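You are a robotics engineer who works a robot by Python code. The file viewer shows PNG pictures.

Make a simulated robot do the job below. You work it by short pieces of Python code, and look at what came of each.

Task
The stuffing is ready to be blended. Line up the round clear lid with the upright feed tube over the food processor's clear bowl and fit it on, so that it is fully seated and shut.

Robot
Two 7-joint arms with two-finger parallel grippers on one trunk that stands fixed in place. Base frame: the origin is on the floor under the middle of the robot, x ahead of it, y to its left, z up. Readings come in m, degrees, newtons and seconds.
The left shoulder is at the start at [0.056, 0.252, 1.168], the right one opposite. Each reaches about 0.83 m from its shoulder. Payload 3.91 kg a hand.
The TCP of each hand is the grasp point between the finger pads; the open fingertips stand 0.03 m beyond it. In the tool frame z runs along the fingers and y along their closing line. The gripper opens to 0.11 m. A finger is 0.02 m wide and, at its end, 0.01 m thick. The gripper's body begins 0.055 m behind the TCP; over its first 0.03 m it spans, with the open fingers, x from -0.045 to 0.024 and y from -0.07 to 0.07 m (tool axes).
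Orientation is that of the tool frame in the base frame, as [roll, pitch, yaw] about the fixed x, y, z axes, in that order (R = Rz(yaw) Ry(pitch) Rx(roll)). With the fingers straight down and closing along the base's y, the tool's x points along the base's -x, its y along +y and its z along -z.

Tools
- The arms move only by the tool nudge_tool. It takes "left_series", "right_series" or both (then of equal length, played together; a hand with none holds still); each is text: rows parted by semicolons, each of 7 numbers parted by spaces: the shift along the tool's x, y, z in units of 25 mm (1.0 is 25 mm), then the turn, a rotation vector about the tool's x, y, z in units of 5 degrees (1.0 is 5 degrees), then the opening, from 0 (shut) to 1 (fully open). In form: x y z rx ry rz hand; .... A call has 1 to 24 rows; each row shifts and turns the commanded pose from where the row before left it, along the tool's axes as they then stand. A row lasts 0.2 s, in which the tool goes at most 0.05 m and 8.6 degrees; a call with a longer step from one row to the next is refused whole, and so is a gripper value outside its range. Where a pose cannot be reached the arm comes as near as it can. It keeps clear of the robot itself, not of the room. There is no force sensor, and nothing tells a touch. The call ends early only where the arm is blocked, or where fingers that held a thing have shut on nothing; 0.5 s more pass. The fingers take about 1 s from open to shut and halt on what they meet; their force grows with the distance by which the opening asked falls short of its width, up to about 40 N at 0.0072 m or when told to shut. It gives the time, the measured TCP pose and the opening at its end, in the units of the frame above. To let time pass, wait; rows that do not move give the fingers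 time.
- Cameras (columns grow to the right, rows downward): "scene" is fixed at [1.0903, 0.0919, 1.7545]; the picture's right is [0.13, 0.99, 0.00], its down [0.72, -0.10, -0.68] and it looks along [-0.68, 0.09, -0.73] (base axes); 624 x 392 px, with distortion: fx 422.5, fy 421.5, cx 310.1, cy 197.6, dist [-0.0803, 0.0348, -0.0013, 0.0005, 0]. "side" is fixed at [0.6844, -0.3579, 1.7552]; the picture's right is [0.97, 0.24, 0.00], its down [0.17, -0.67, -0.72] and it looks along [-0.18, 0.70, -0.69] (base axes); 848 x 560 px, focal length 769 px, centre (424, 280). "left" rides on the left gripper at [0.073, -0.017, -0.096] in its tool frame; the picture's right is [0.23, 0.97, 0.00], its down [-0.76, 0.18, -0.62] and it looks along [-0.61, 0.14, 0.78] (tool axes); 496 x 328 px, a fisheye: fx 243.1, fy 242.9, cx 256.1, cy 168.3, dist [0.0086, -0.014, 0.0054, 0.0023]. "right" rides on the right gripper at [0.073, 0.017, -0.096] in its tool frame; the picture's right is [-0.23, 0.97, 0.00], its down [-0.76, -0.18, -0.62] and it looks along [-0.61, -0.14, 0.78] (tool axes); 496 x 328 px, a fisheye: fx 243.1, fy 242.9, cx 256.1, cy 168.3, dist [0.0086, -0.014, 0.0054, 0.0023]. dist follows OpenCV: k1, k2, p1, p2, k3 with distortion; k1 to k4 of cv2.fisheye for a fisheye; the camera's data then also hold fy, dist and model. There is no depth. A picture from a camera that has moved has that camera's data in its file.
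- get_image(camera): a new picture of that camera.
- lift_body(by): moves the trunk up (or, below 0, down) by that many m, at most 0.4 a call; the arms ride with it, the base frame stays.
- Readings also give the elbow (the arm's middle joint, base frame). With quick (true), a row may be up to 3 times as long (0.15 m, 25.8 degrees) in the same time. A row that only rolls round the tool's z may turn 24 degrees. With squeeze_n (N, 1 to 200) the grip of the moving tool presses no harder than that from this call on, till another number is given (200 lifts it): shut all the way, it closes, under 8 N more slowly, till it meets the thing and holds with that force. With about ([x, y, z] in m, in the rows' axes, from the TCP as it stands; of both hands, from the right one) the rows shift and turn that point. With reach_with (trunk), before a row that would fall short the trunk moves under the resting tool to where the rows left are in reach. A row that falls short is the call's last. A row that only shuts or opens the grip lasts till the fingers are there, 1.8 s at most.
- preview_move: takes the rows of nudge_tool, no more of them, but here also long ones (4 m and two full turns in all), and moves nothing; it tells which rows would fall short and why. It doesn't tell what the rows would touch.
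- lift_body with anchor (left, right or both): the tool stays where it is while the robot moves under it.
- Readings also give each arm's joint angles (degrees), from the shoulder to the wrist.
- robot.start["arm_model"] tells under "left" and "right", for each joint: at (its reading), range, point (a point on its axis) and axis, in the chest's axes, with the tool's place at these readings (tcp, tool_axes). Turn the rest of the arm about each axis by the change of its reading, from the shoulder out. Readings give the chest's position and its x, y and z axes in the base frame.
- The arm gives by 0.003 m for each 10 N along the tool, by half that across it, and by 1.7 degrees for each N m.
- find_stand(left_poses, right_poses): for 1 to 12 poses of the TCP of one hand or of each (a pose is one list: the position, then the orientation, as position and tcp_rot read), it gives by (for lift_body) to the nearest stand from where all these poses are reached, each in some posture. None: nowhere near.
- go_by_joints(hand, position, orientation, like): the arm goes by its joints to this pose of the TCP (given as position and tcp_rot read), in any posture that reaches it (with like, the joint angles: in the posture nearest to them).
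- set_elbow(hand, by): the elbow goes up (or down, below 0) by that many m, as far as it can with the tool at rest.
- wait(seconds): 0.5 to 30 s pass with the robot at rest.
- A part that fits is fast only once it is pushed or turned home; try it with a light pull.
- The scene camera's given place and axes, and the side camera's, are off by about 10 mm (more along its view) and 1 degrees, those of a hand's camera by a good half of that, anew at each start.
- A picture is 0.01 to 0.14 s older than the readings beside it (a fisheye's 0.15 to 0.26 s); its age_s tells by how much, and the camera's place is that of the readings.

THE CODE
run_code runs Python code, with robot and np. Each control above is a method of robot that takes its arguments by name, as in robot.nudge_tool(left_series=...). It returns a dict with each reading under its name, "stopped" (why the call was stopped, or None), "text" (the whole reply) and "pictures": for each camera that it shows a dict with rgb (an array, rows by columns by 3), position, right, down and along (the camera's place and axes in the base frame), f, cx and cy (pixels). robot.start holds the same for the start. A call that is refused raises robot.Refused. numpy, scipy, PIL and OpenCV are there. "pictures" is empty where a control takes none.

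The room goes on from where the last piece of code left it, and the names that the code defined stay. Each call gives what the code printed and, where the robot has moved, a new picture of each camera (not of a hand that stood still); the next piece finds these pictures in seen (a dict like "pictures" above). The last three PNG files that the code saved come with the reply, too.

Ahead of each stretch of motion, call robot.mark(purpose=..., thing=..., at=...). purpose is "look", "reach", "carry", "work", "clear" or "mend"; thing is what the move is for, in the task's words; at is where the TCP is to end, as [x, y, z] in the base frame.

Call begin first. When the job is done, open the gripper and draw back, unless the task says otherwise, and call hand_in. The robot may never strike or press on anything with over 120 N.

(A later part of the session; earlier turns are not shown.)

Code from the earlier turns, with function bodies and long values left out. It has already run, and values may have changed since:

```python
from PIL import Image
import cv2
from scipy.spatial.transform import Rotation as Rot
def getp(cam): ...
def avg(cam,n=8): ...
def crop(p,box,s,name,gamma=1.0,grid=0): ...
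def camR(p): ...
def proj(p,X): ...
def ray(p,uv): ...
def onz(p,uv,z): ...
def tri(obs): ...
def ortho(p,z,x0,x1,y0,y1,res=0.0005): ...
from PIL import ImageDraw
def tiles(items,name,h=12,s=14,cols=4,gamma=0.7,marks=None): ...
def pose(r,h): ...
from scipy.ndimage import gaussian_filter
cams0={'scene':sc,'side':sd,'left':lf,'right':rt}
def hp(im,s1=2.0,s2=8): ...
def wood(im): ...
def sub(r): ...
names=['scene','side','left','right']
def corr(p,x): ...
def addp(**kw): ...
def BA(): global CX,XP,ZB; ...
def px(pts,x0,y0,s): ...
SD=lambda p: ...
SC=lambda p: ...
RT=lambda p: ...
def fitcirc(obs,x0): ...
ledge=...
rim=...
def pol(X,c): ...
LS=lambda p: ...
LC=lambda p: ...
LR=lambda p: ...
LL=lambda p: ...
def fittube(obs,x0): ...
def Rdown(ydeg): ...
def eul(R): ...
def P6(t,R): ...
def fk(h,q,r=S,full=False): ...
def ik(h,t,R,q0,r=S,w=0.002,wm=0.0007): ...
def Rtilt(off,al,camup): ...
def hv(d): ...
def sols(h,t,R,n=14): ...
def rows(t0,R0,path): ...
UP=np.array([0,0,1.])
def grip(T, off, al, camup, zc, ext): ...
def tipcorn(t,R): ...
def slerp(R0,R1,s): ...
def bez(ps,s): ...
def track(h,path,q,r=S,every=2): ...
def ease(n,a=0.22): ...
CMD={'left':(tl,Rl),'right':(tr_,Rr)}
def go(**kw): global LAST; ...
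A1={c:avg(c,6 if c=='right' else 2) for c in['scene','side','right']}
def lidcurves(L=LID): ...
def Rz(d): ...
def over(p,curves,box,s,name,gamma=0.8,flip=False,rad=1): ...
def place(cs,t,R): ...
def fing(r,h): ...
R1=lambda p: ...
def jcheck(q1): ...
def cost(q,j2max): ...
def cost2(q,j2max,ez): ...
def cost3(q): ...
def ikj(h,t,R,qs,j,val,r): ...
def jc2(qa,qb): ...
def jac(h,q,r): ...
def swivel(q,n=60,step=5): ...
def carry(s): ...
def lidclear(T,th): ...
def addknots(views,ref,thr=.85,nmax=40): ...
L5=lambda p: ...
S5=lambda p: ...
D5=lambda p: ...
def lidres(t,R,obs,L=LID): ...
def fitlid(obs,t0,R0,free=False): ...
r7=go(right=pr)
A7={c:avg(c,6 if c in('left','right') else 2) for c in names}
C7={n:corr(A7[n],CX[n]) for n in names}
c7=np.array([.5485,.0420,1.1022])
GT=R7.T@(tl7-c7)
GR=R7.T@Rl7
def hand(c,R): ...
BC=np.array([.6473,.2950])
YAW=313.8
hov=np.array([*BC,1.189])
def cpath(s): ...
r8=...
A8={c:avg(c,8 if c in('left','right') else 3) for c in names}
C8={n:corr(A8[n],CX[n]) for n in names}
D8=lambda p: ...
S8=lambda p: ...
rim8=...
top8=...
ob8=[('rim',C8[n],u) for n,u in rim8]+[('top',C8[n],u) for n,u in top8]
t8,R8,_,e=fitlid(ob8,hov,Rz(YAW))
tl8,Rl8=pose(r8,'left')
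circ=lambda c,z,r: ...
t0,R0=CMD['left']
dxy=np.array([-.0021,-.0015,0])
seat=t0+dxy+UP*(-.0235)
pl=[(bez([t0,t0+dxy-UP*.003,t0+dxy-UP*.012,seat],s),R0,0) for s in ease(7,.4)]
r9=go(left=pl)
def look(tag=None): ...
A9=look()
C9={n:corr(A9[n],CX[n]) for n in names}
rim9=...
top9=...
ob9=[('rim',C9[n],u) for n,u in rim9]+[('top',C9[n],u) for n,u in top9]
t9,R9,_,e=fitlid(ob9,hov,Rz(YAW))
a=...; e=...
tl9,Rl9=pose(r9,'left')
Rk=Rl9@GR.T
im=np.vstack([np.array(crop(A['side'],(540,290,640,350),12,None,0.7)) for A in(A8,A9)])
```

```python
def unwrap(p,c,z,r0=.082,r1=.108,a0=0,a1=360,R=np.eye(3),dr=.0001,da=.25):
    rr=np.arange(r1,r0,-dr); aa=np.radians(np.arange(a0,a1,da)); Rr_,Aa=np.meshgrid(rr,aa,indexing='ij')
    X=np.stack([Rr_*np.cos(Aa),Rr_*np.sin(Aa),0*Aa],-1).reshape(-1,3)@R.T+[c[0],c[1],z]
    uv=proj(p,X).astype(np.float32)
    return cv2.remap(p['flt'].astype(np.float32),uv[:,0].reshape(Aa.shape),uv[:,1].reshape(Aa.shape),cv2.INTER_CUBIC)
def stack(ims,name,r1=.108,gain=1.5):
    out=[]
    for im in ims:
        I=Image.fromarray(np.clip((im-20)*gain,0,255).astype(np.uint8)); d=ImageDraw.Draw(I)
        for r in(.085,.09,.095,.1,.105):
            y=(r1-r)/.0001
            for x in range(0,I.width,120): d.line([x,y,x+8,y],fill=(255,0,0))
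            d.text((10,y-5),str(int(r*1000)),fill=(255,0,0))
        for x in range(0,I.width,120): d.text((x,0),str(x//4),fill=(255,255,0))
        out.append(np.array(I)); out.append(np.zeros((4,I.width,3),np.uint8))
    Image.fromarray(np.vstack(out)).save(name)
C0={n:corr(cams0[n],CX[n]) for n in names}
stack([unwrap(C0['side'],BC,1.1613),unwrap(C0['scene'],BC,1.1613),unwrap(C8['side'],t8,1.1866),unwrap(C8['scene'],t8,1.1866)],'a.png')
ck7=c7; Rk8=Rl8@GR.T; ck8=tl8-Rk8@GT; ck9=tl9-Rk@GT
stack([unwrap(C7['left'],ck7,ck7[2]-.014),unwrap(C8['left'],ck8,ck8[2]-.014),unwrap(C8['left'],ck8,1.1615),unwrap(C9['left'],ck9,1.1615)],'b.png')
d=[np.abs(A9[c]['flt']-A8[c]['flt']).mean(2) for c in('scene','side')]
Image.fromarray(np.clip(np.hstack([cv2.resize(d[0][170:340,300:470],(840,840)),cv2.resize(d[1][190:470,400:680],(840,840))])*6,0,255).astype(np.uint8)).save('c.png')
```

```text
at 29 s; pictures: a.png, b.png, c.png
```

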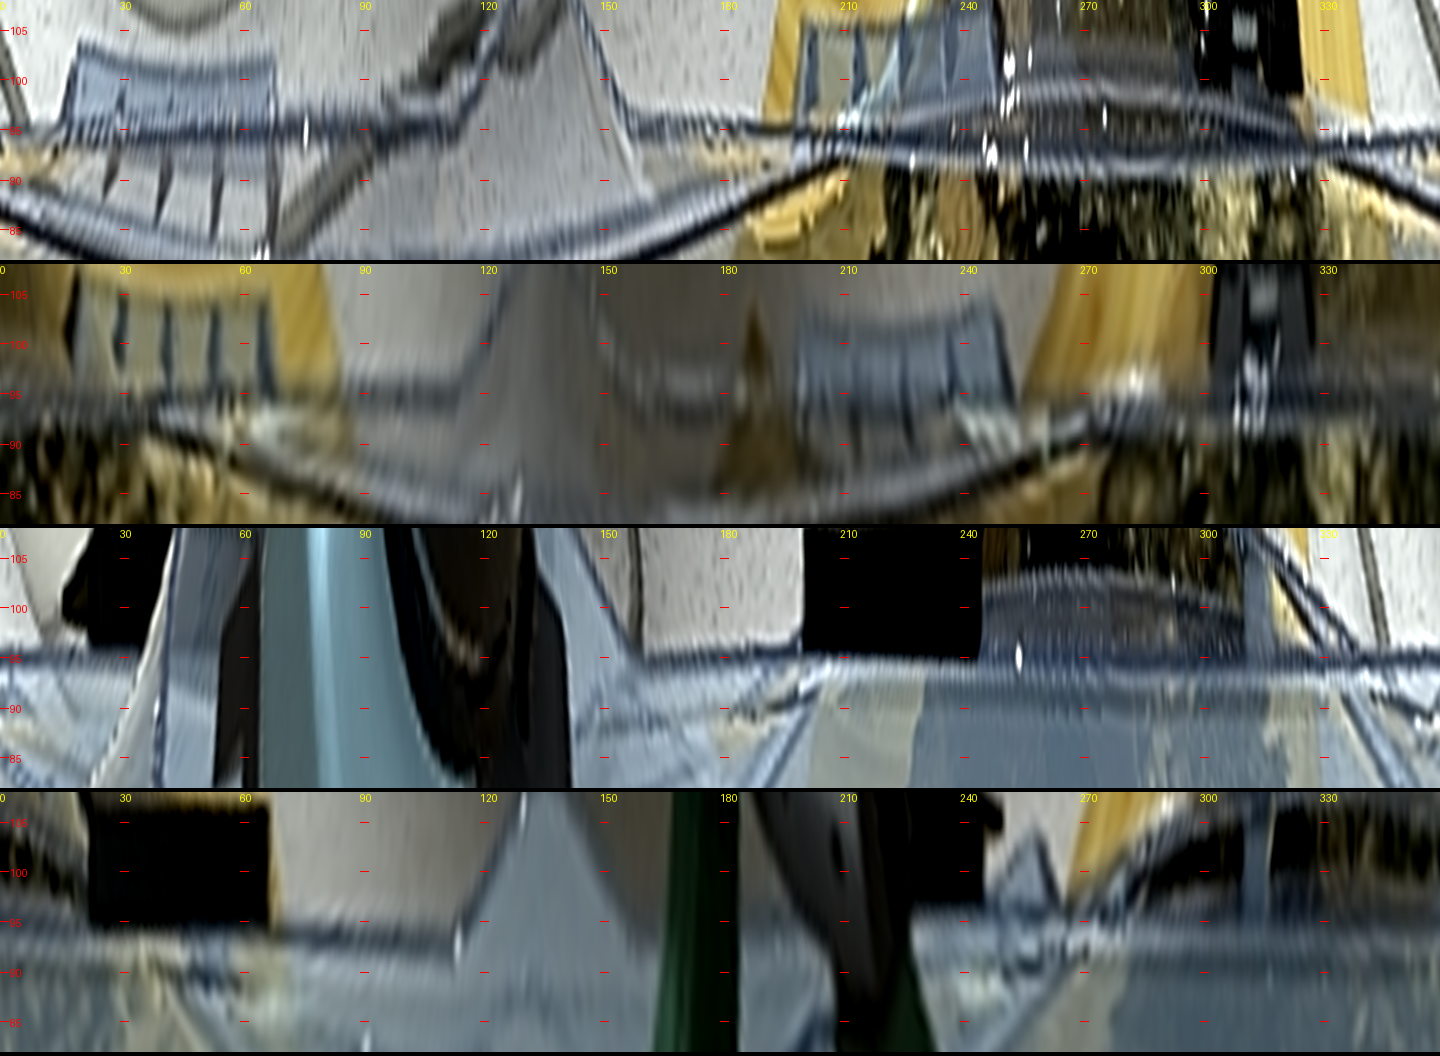

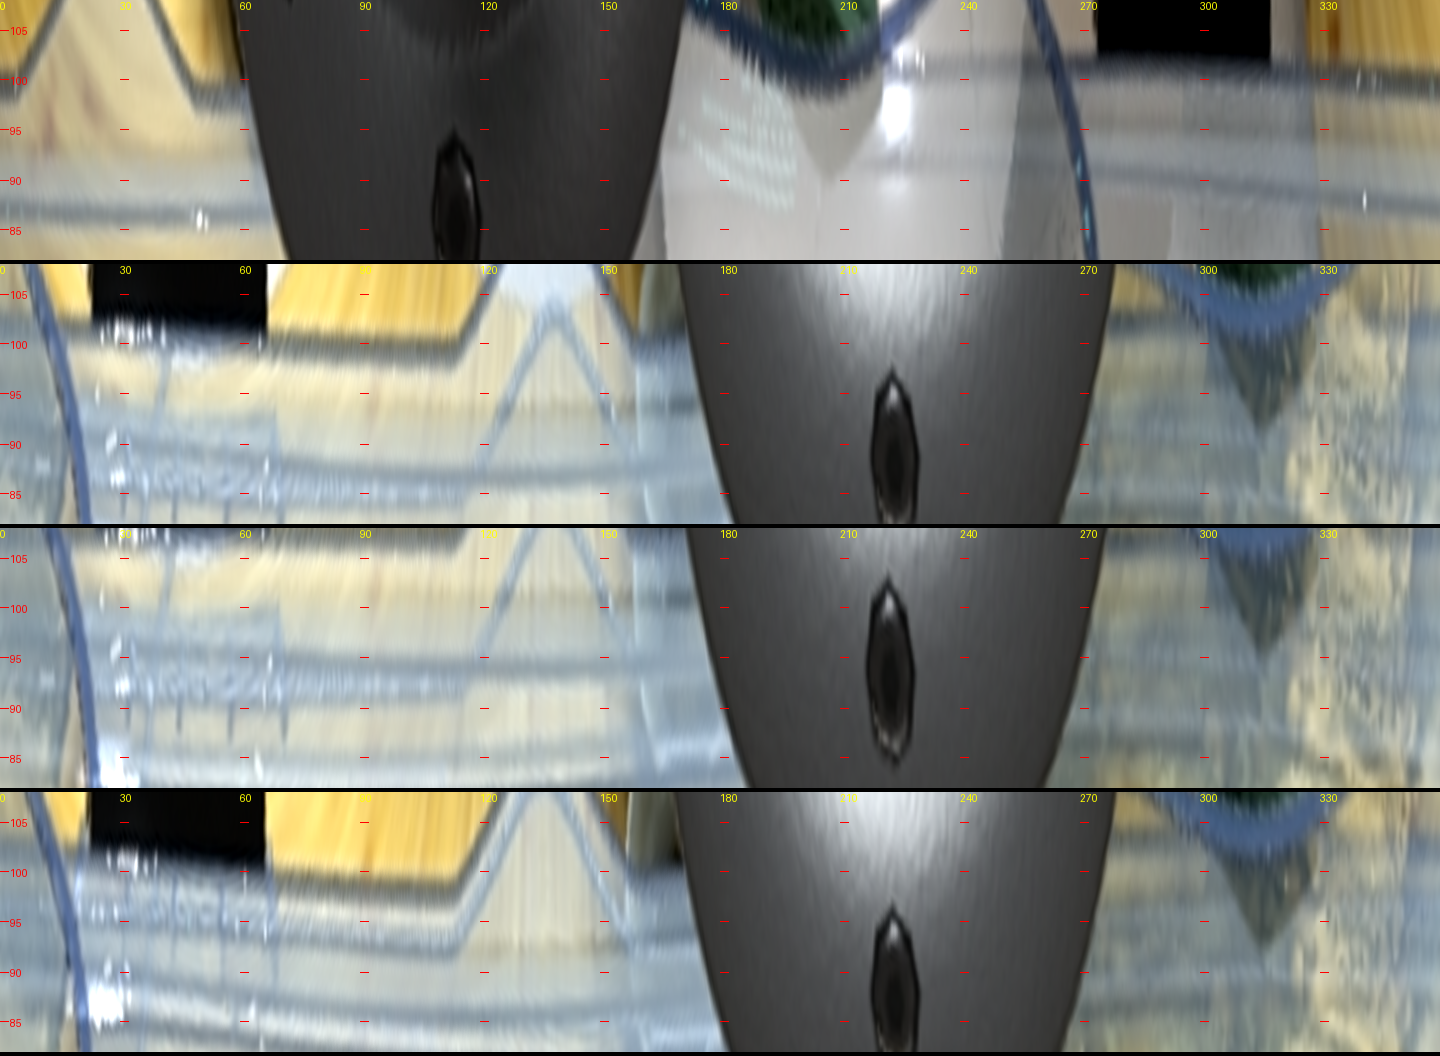

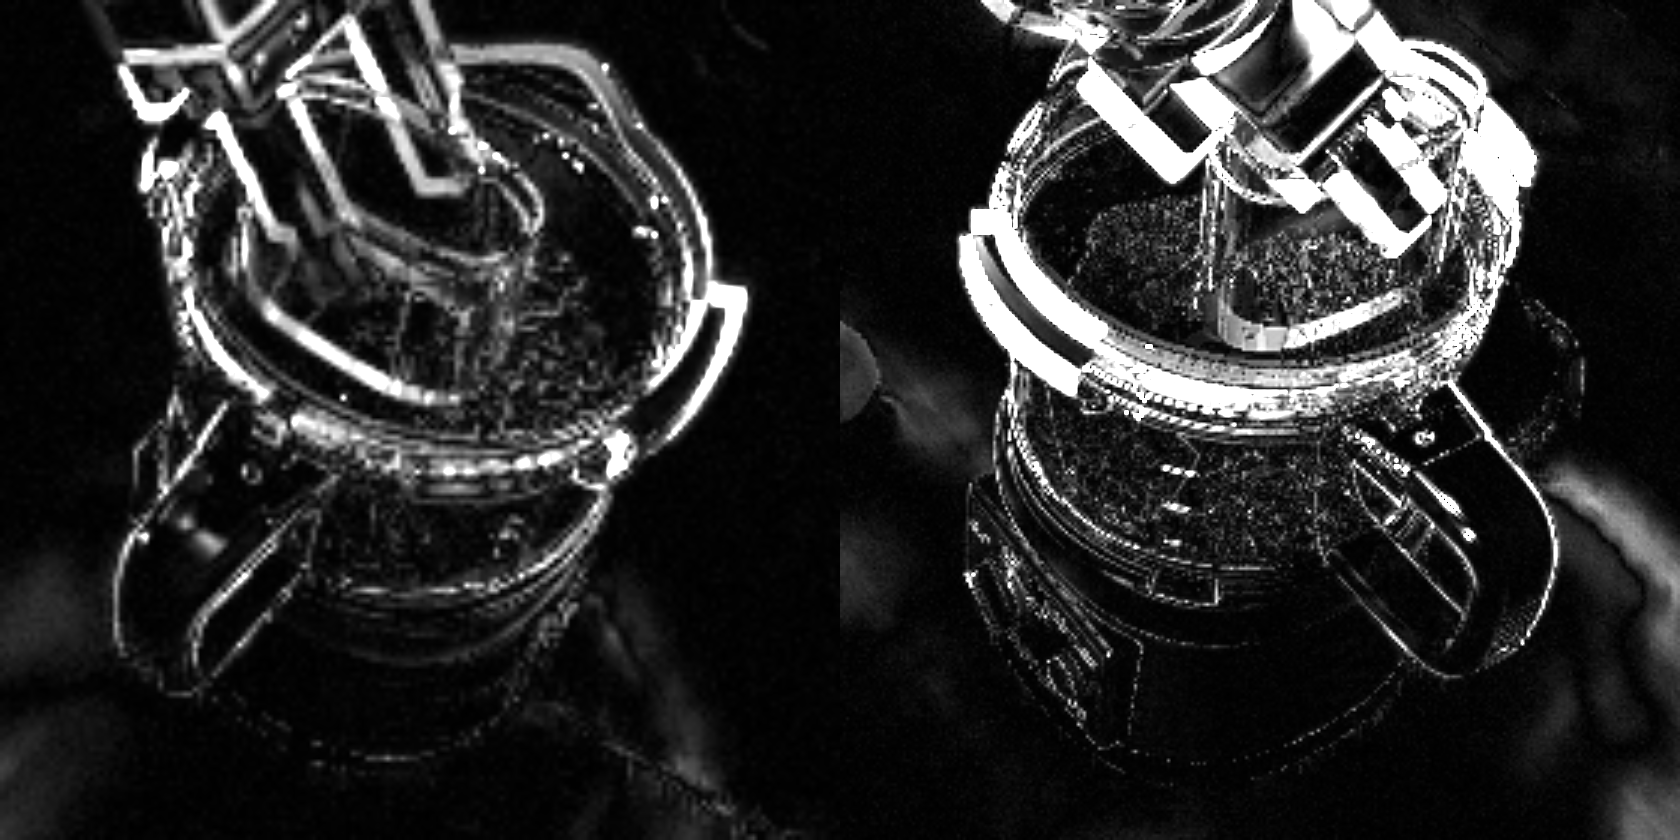

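```python
for r in(r7,r8,r9):
    t,R=pose(r,'left'); a,B=fk('left',r['left_joint angles'],r); B=Rot.from_matrix(B).as_matrix()
    a8,B8=fk('left',r['left_joint angles'],r8)
    print((t-a)*1000,np.degrees(Rot.from_matrix(R@B.T).as_rotvec()),'tool',R.T@(t-a)*1000,np.degrees(Rot.from_matrix(B.T@R).as_rotvec()),'joint-only',a8,np.round(eul(B8),2))
# subpixel outer edges
def edge(p,c,z,angs,r0=.092,r1=.100):
    out=[]
    for a0 in angs:
        U=unwrap(p,c,z,r0-.002,r1+.002,a0-4,a0+4)[...,:2].mean((1,2)); rr=np.arange(r1+.002,r0-.002,-.0001)[:len(U)]
        g=np.gradient(gaussian_filter(U,2)); m=(rr>r0)&(rr<r1); i=np.argmin(np.where(m,g,1e9)); out.append(round(rr[i]*1000,1))
    return dict(zip(angs,map(float,out)))
print('side bowl ',edge(C0['side'],BC,1.1613,[165,175,185,192,345,355,11,75,85]))
print('side lid8 ',edge(C8['side'],t8,1.1866,[165,175,185,192,348,355,4]))
print('side lid9 ',edge(C9['side'],t9,1.1742,[165,175,185,192,348,355,4]))
print('scene bowl',edge(C0['scene'],BC,1.1613,[75,82,92,105,258,266,274]))
print('scene lid8',edge(C8['scene'],t8,1.1866,[75,82,92,105,250,258,266]))
print('scene lid9',edge(C9['scene'],t9,1.1742,[75,82,92,105,250,258,266]))
crop(A1['right'],(300,35,345,85),22,'a.png',0.9); crop(A7['side'],(280,465,315,505),28,'b.png',0.7); crop(A7['right'],(200,50,275,110),16,'c.png',0.8)
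```

```text
[-2.7486 -0.7521  1.0702] [-0.1203 -0.0487  0.106 ] tool [ 0.2147  2.8172 -1.1327] [ 0.0551  0.1304 -0.0897] joint-only [0.5053 0.0326 1.1718] [179.53 -34.98 -64.92]
[-1.3554 -0.8494 -0.6095] [0.023  0.0551 0.0222] tool [-1.6295 -0.3339 -0.4044] [ 0.0577 -0.0235  0.0132] joint-only [0.674  0.2556 1.2591] [179.23 -35.12  44.32]
[ 0.4659 -0.7486 -2.1718] [0.0748 0.1207 0.0306] tool [-1.4128  0.8128  1.6846] [ 0.1305 -0.0345  0.0537] joint-only [0.6712 0.255  1.2457] [178.31 -35.16  44.82]
side bowl  {165: 96.6, 175: 96.5, 185: 96.1, 192: 95.7, 345: 94.5, 355: 95.0, 11: 95.9, 75: 97.2, 85: 96.6}
side lid8  {165: 95.6, 175: 96.0, 185: 96.2, 192: 96.4, 348: 95.7, 355: 96.0, 4: 96.0}
side lid9  {165: 95.8, 175: 96.1, 185: 96.6, 192: 96.9, 348: 95.9, 355: 95.4, 4: 95.7}
scene bowl {75: 96.0, 82: 96.0, 92: 96.6, 105: 96.6, 258: 95.9, 266: 94.9, 274: 92.1}
scene lid8 {75: 94.9, 82: 94.9, 92: 94.7, 105: 94.5, 250: 97.6, 258: 92.1, 266: 92.4}
scene lid9 {75: 94.2, 82: 94.2, 92: 93.8, 105: 93.5, 250: 97.4, 258: 97.1, 266: 96.7}
at 29 s; pictures: a.png, b.png, c.png
```

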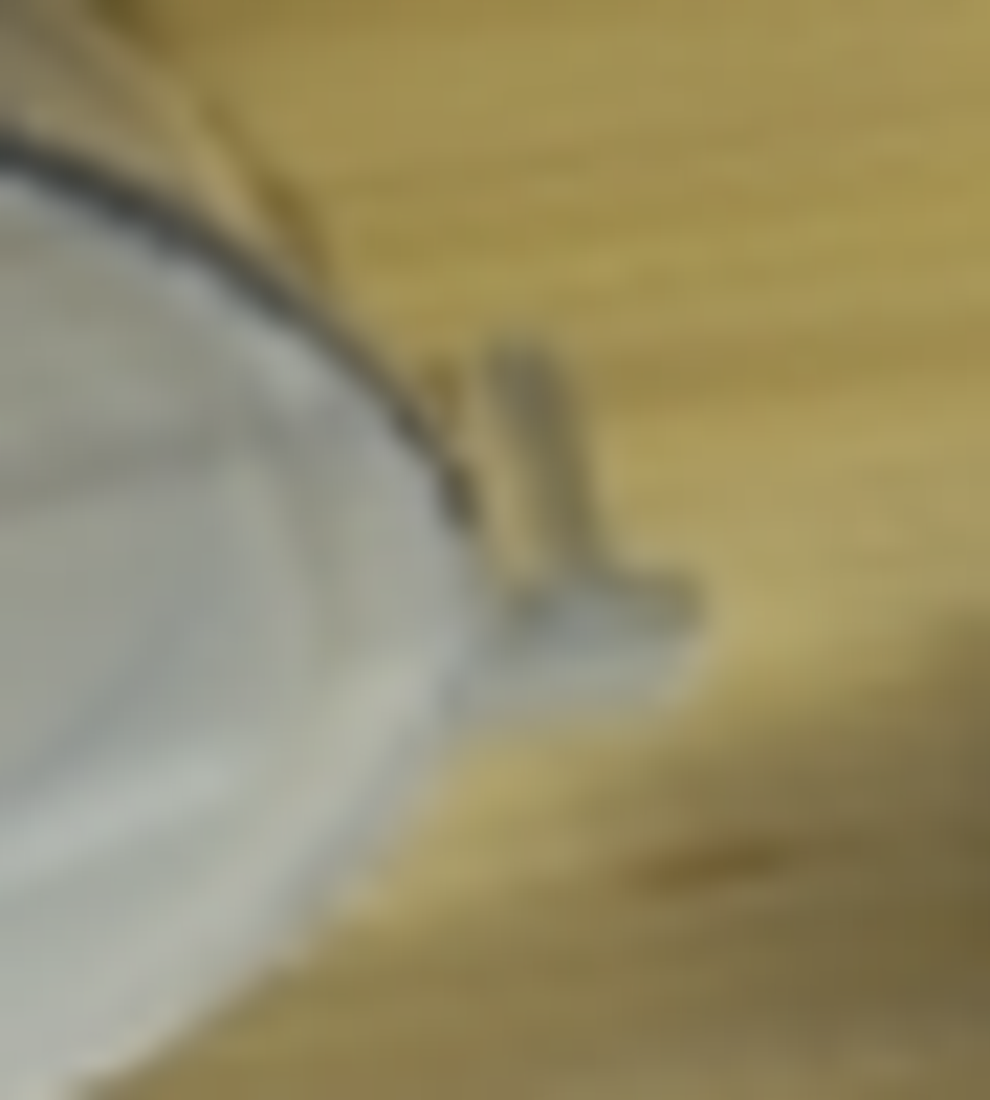

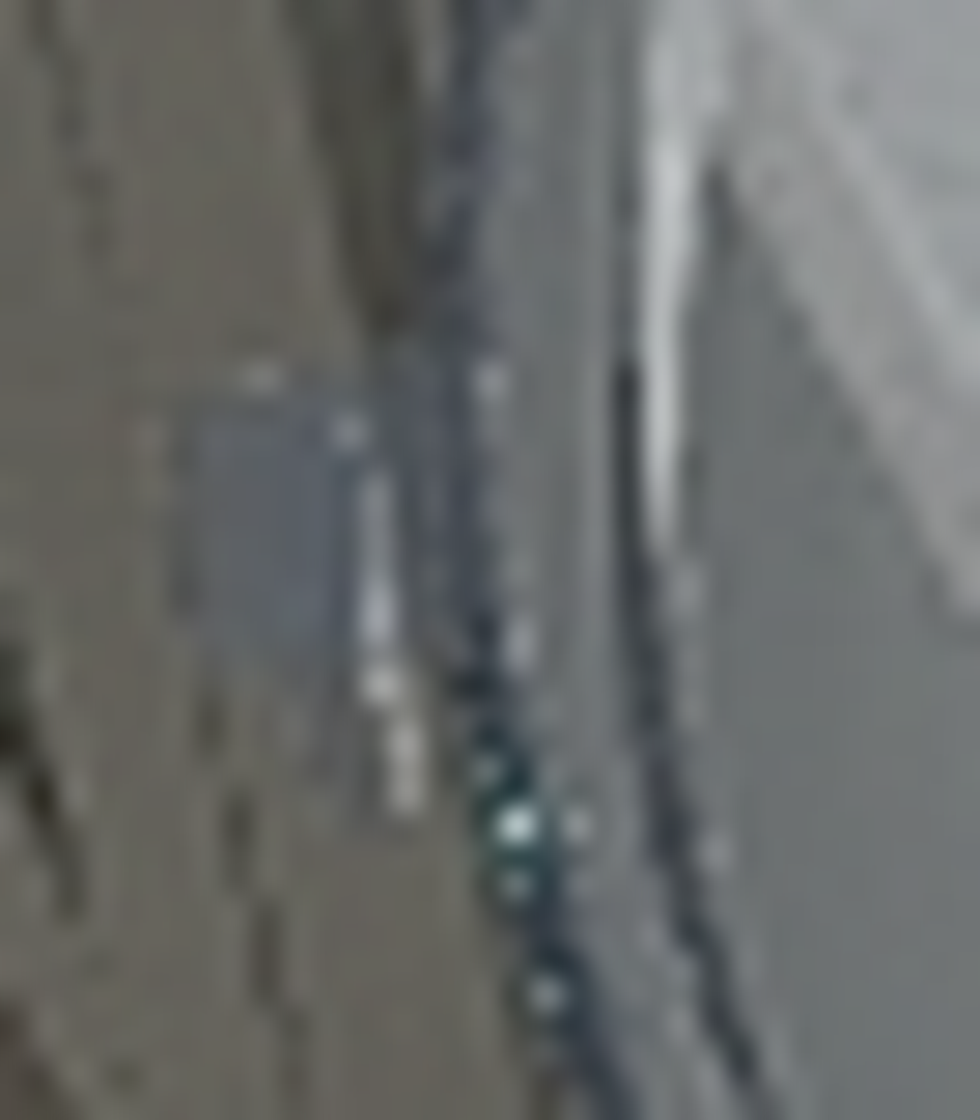

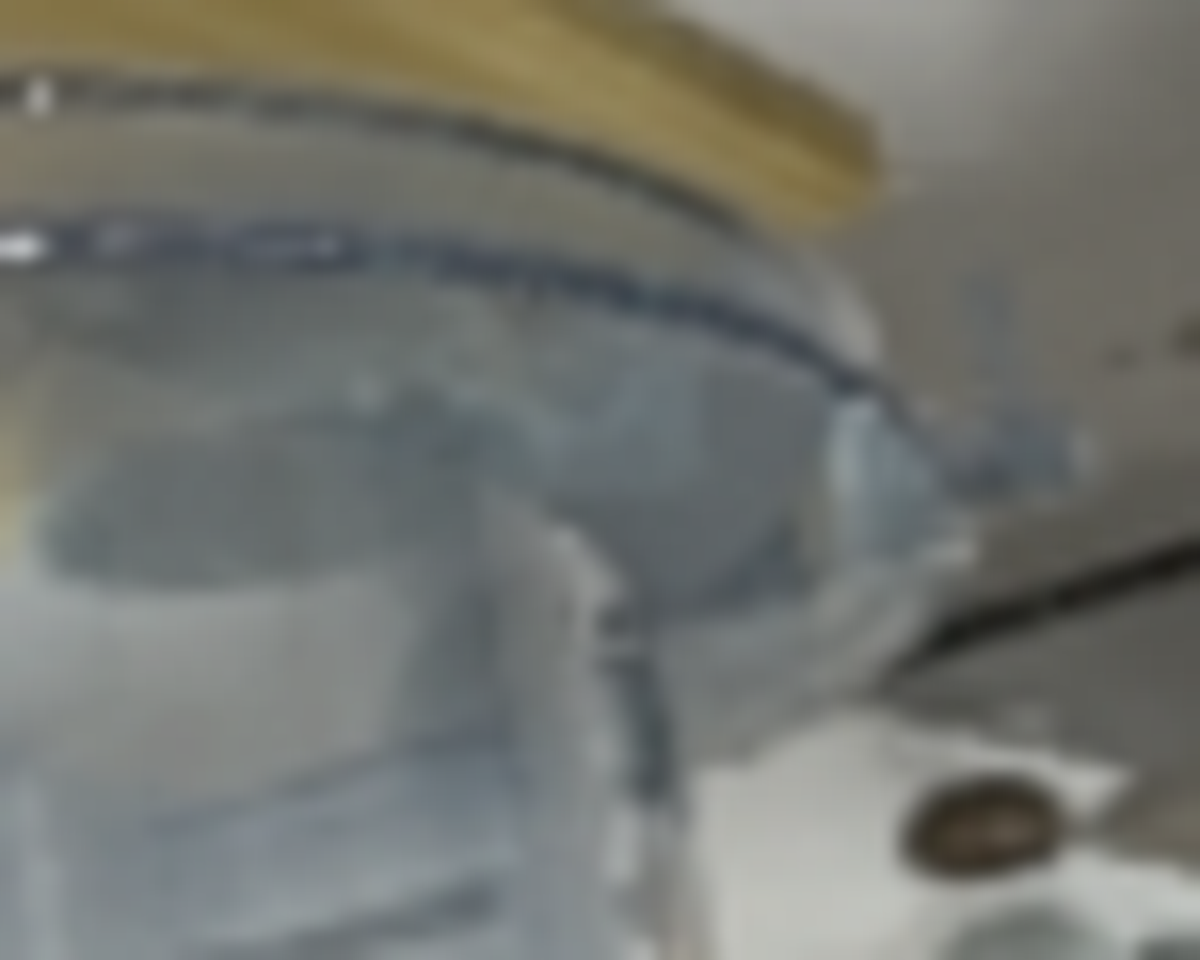

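```python
t0,R0=CMD['left']; up=t0+np.array([-.0004,.0016,.0125])
robot.mark(purpose='mend',thing="clear lid, caught on the bowl's rim",at=list(map(float,up)))
pl=[(bez([t0,t0+UP*.012,up],s),R0,0) for s in ease(4,.45)]
r10=go(left=pl)
A10=look(); C10={n:corr(A10[n],CX[n]) for n in names}
def kin(r):
    t,R=pose(r,'left'); Rk=R@GR.T; return t-Rk@GT,np.round(eul(Rk),2)
print(kin(r10)); zz=kin(r10)[0][2]-.0015
print('side lid ',edge(C10['side'],BC,zz,[165,175,185,192,348,355,4]))
print('scene lid',edge(C10['scene'],BC,zz,[75,82,92,105,250,258,266]))
def shift(Aa,Ab,c,box,m=4):
    x0,y0,x1,y1=box; g=lambda A:A[c]['flt'].mean(2).astype(np.float32)
    r=sub(cv2.matchTemplate(g(Ab)[y0-m:y1+m,x0-m:x1+m],g(Aa)[y0:y1,x0:x1],cv2.TM_CCOEFF_NORMED)); return None if r is None else (round(float(r[0]-m),2),round(float(r[1]-m),2))
for A in(A9,A10): print('handle shift px',shift(A8,A,'side',(585,335,645,420)),shift(A8,A,'scene',(320,272,362,314)))
```

```text
time: 31.0
left_position: [0.6704, 0.255, 1.2489]
left_tcp_rot: [179.0, -35.4, 44.2]
left_gripper_width: 0.0518
left_joint angles: [149.0, 19.0, -114.7, 59.1, -90.2, 89.3, 76.9]
left_elbow: [0.3267, 0.3342, 1.3458]
right_position: [0.515, -0.1293, 1.1924]
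right_tcp_rot: [179.8, 55.2, -64.9]
right_gripper_width: 0.1084
right_joint angles: [109.8, 34.1, -58.5, 75.8, 132.3, -95.9, -60.3]
right_elbow: [0.3459, -0.4167, 1.1642]
left joints allow a turn about the tool's z of: [240.0, -90.0]
trunk travel left (down, up): [-0.429, 0.086]
chest position: [0.038, -0.001, 1.1762]
chest axes: [[0.916, 0.0, -0.4012], [0.0, 1.0, 0.0], [0.4012, 0.0, 0.916]]
left err mm [1.12   0.1588 0.6   ] deg [-0.0845 -0.4996 -0.0886]
right err mm [0.8412 1.1214 0.4521] deg [0.1327 0.1883 0.264 ]
(array([0.6466, 0.2952, 1.1783]), array([  0.3 ,  -0.41, -46.29]))
side lid  {165: 96.6, 175: 96.9, 185: 97.3, 192: 97.2, 348: 95.9, 355: 94.7, 4: 94.7}
scene lid {75: 95.0, 82: 94.6, 92: 94.5, 105: 94.4, 250: 96.4, 258: 96.7, 266: 96.5}
handle shift px (-0.82, 0.53) (-0.73, -0.36)
handle shift px (-0.03, 0.02) (-0.04, -0.02)
at 31 s; pictures: scene, side, a.png, b.png, c.png
```

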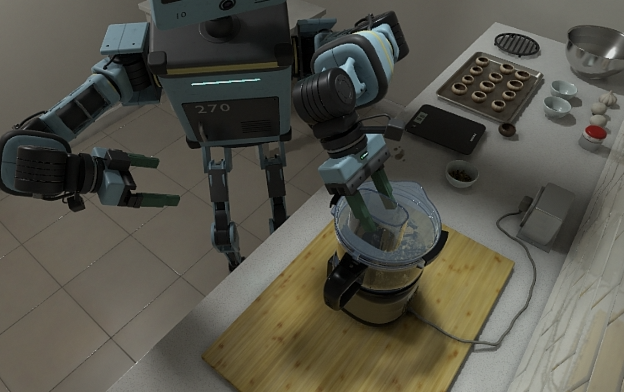

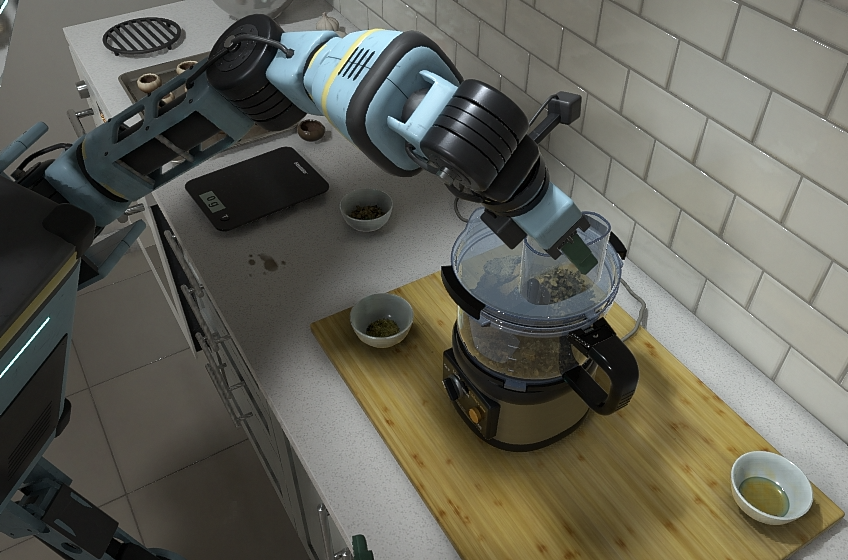

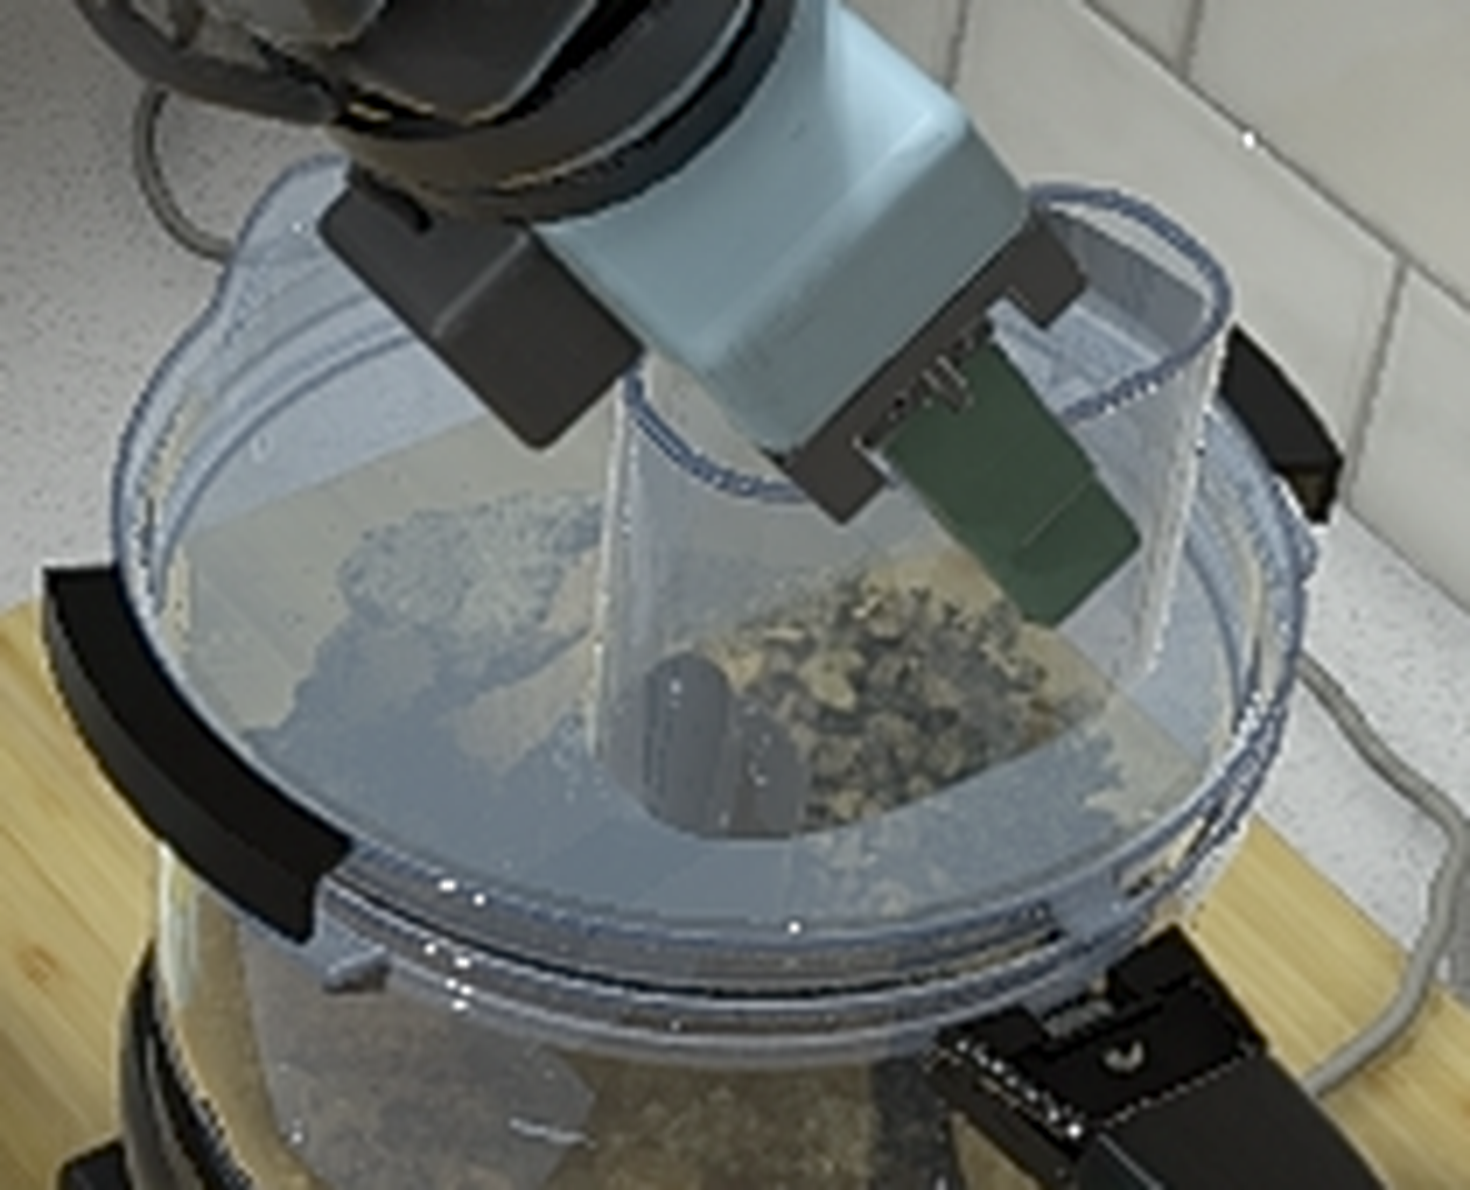

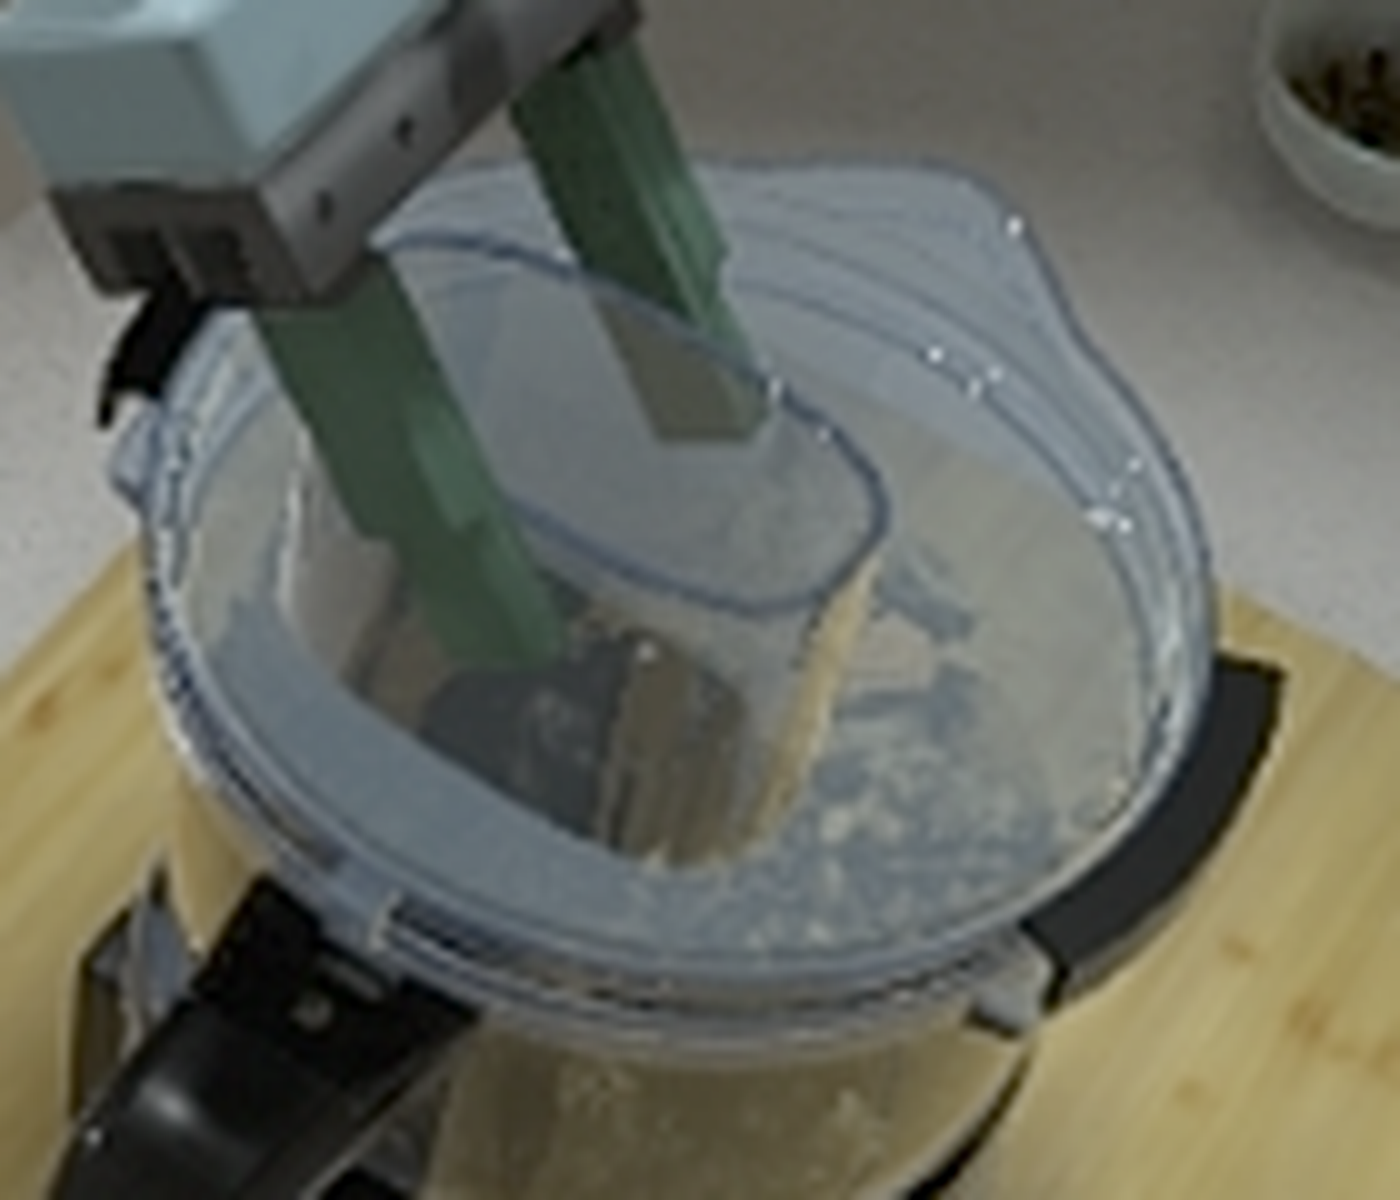

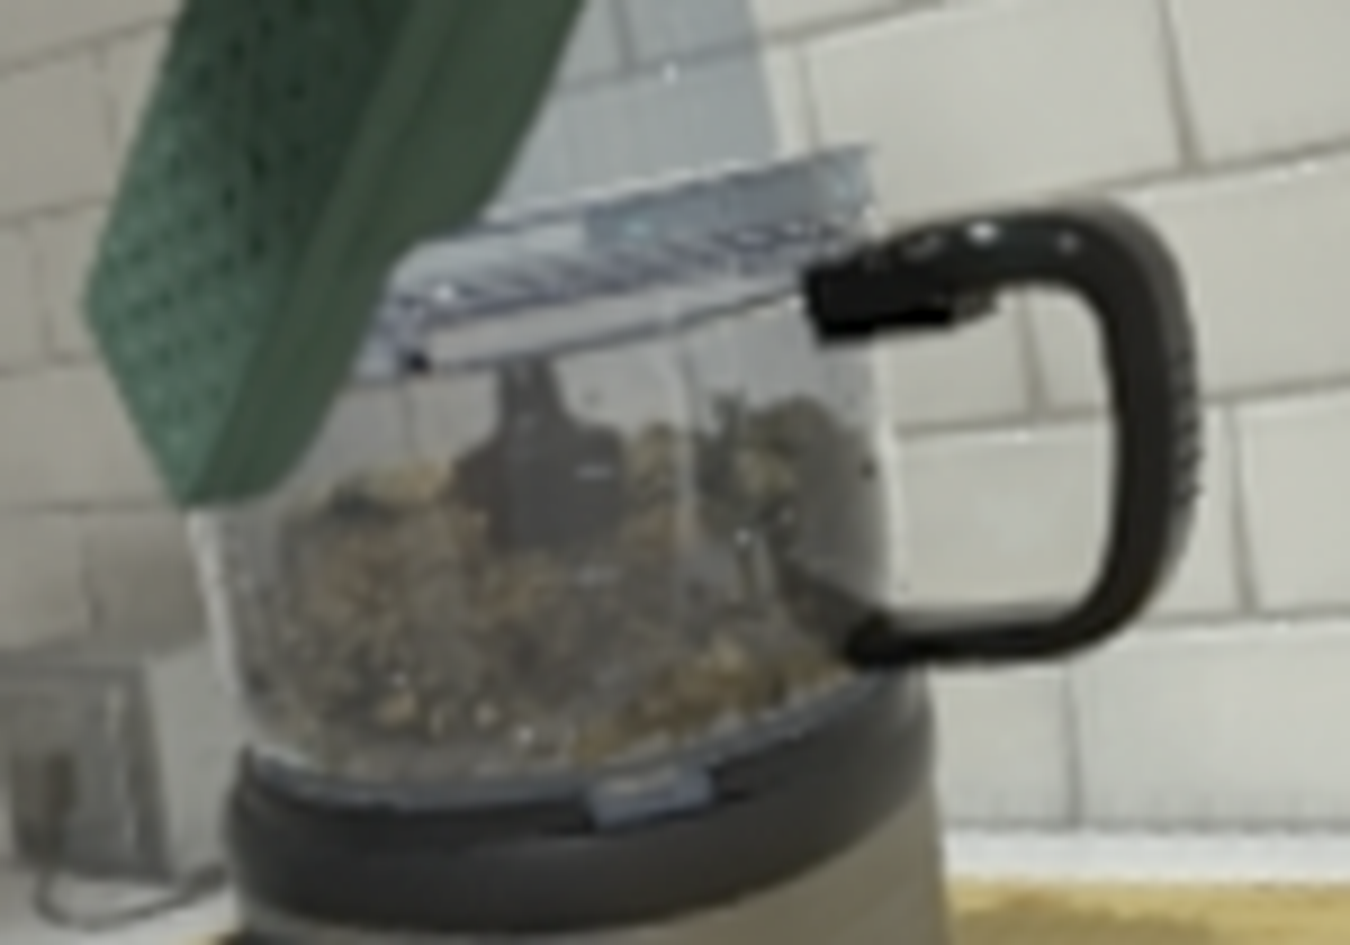

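```python
t0,R0=CMD['left']; dxy=np.array([.0008,.0010,0]); dn=t0+dxy-UP*.009
robot.mark(purpose='carry',thing="clear lid onto the food processor's bowl",at=list(map(float,t0+dxy-UP*.0135)))
pl=[(bez([t0,t0+dxy,t0+dxy-UP*.002,dn],s),R0,0) for s in ease(5,.4)]
r11=go(left=pl); print(kin(r11))
A11=look(); print('handle shift px',shift(A8,A11,'side',(585,335,645,420)),shift(A8,A11,'scene',(320,272,362,314)))
```

```text
time: 32.1
left_position: [0.6707, 0.2542, 1.2449]
left_tcp_rot: [179.8, -34.8, 43.8]
left_gripper_width: 0.0518
left_joint angles: [148.5, 18.6, -114.6, 58.2, -90.0, 89.7, 76.1]
left_elbow: [0.3266, 0.3333, 1.342]
right_position: [0.5141, -0.1305, 1.193]
right_tcp_rot: [179.8, 55.2, -64.9]
right_gripper_width: 0.1084
right_joint angles: [109.7, 34.1, -58.5, 75.8, 132.3, -95.9, -60.4]
right_elbow: [0.3459, -0.4167, 1.1642]
left joints allow a turn about the tool's z of: [250.0, -90.0]
trunk travel left (down, up): [-0.429, 0.086]
chest position: [0.0379, -0.0008, 1.1759]
chest axes: [[0.9162, 0.0002, -0.4006], [0.0, 1.0, 0.0006], [0.4006, -0.0005, 0.9162]]
left err mm [ 0.62   -1.6412  5.6   ] deg [-0.0308  0.3867 -0.0281]
right err mm [-0.0588 -0.0786  1.0521] deg [0.1327 0.1883 0.264 ]
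(array([0.6458, 0.2944, 1.1747]), array([ -0.3 ,   0.25, -46.23]))
handle shift px (-0.15, -0.19) (-0.14, -0.63)
at 32 s; pictures: scene, side, a.png, b.png, c.png
```

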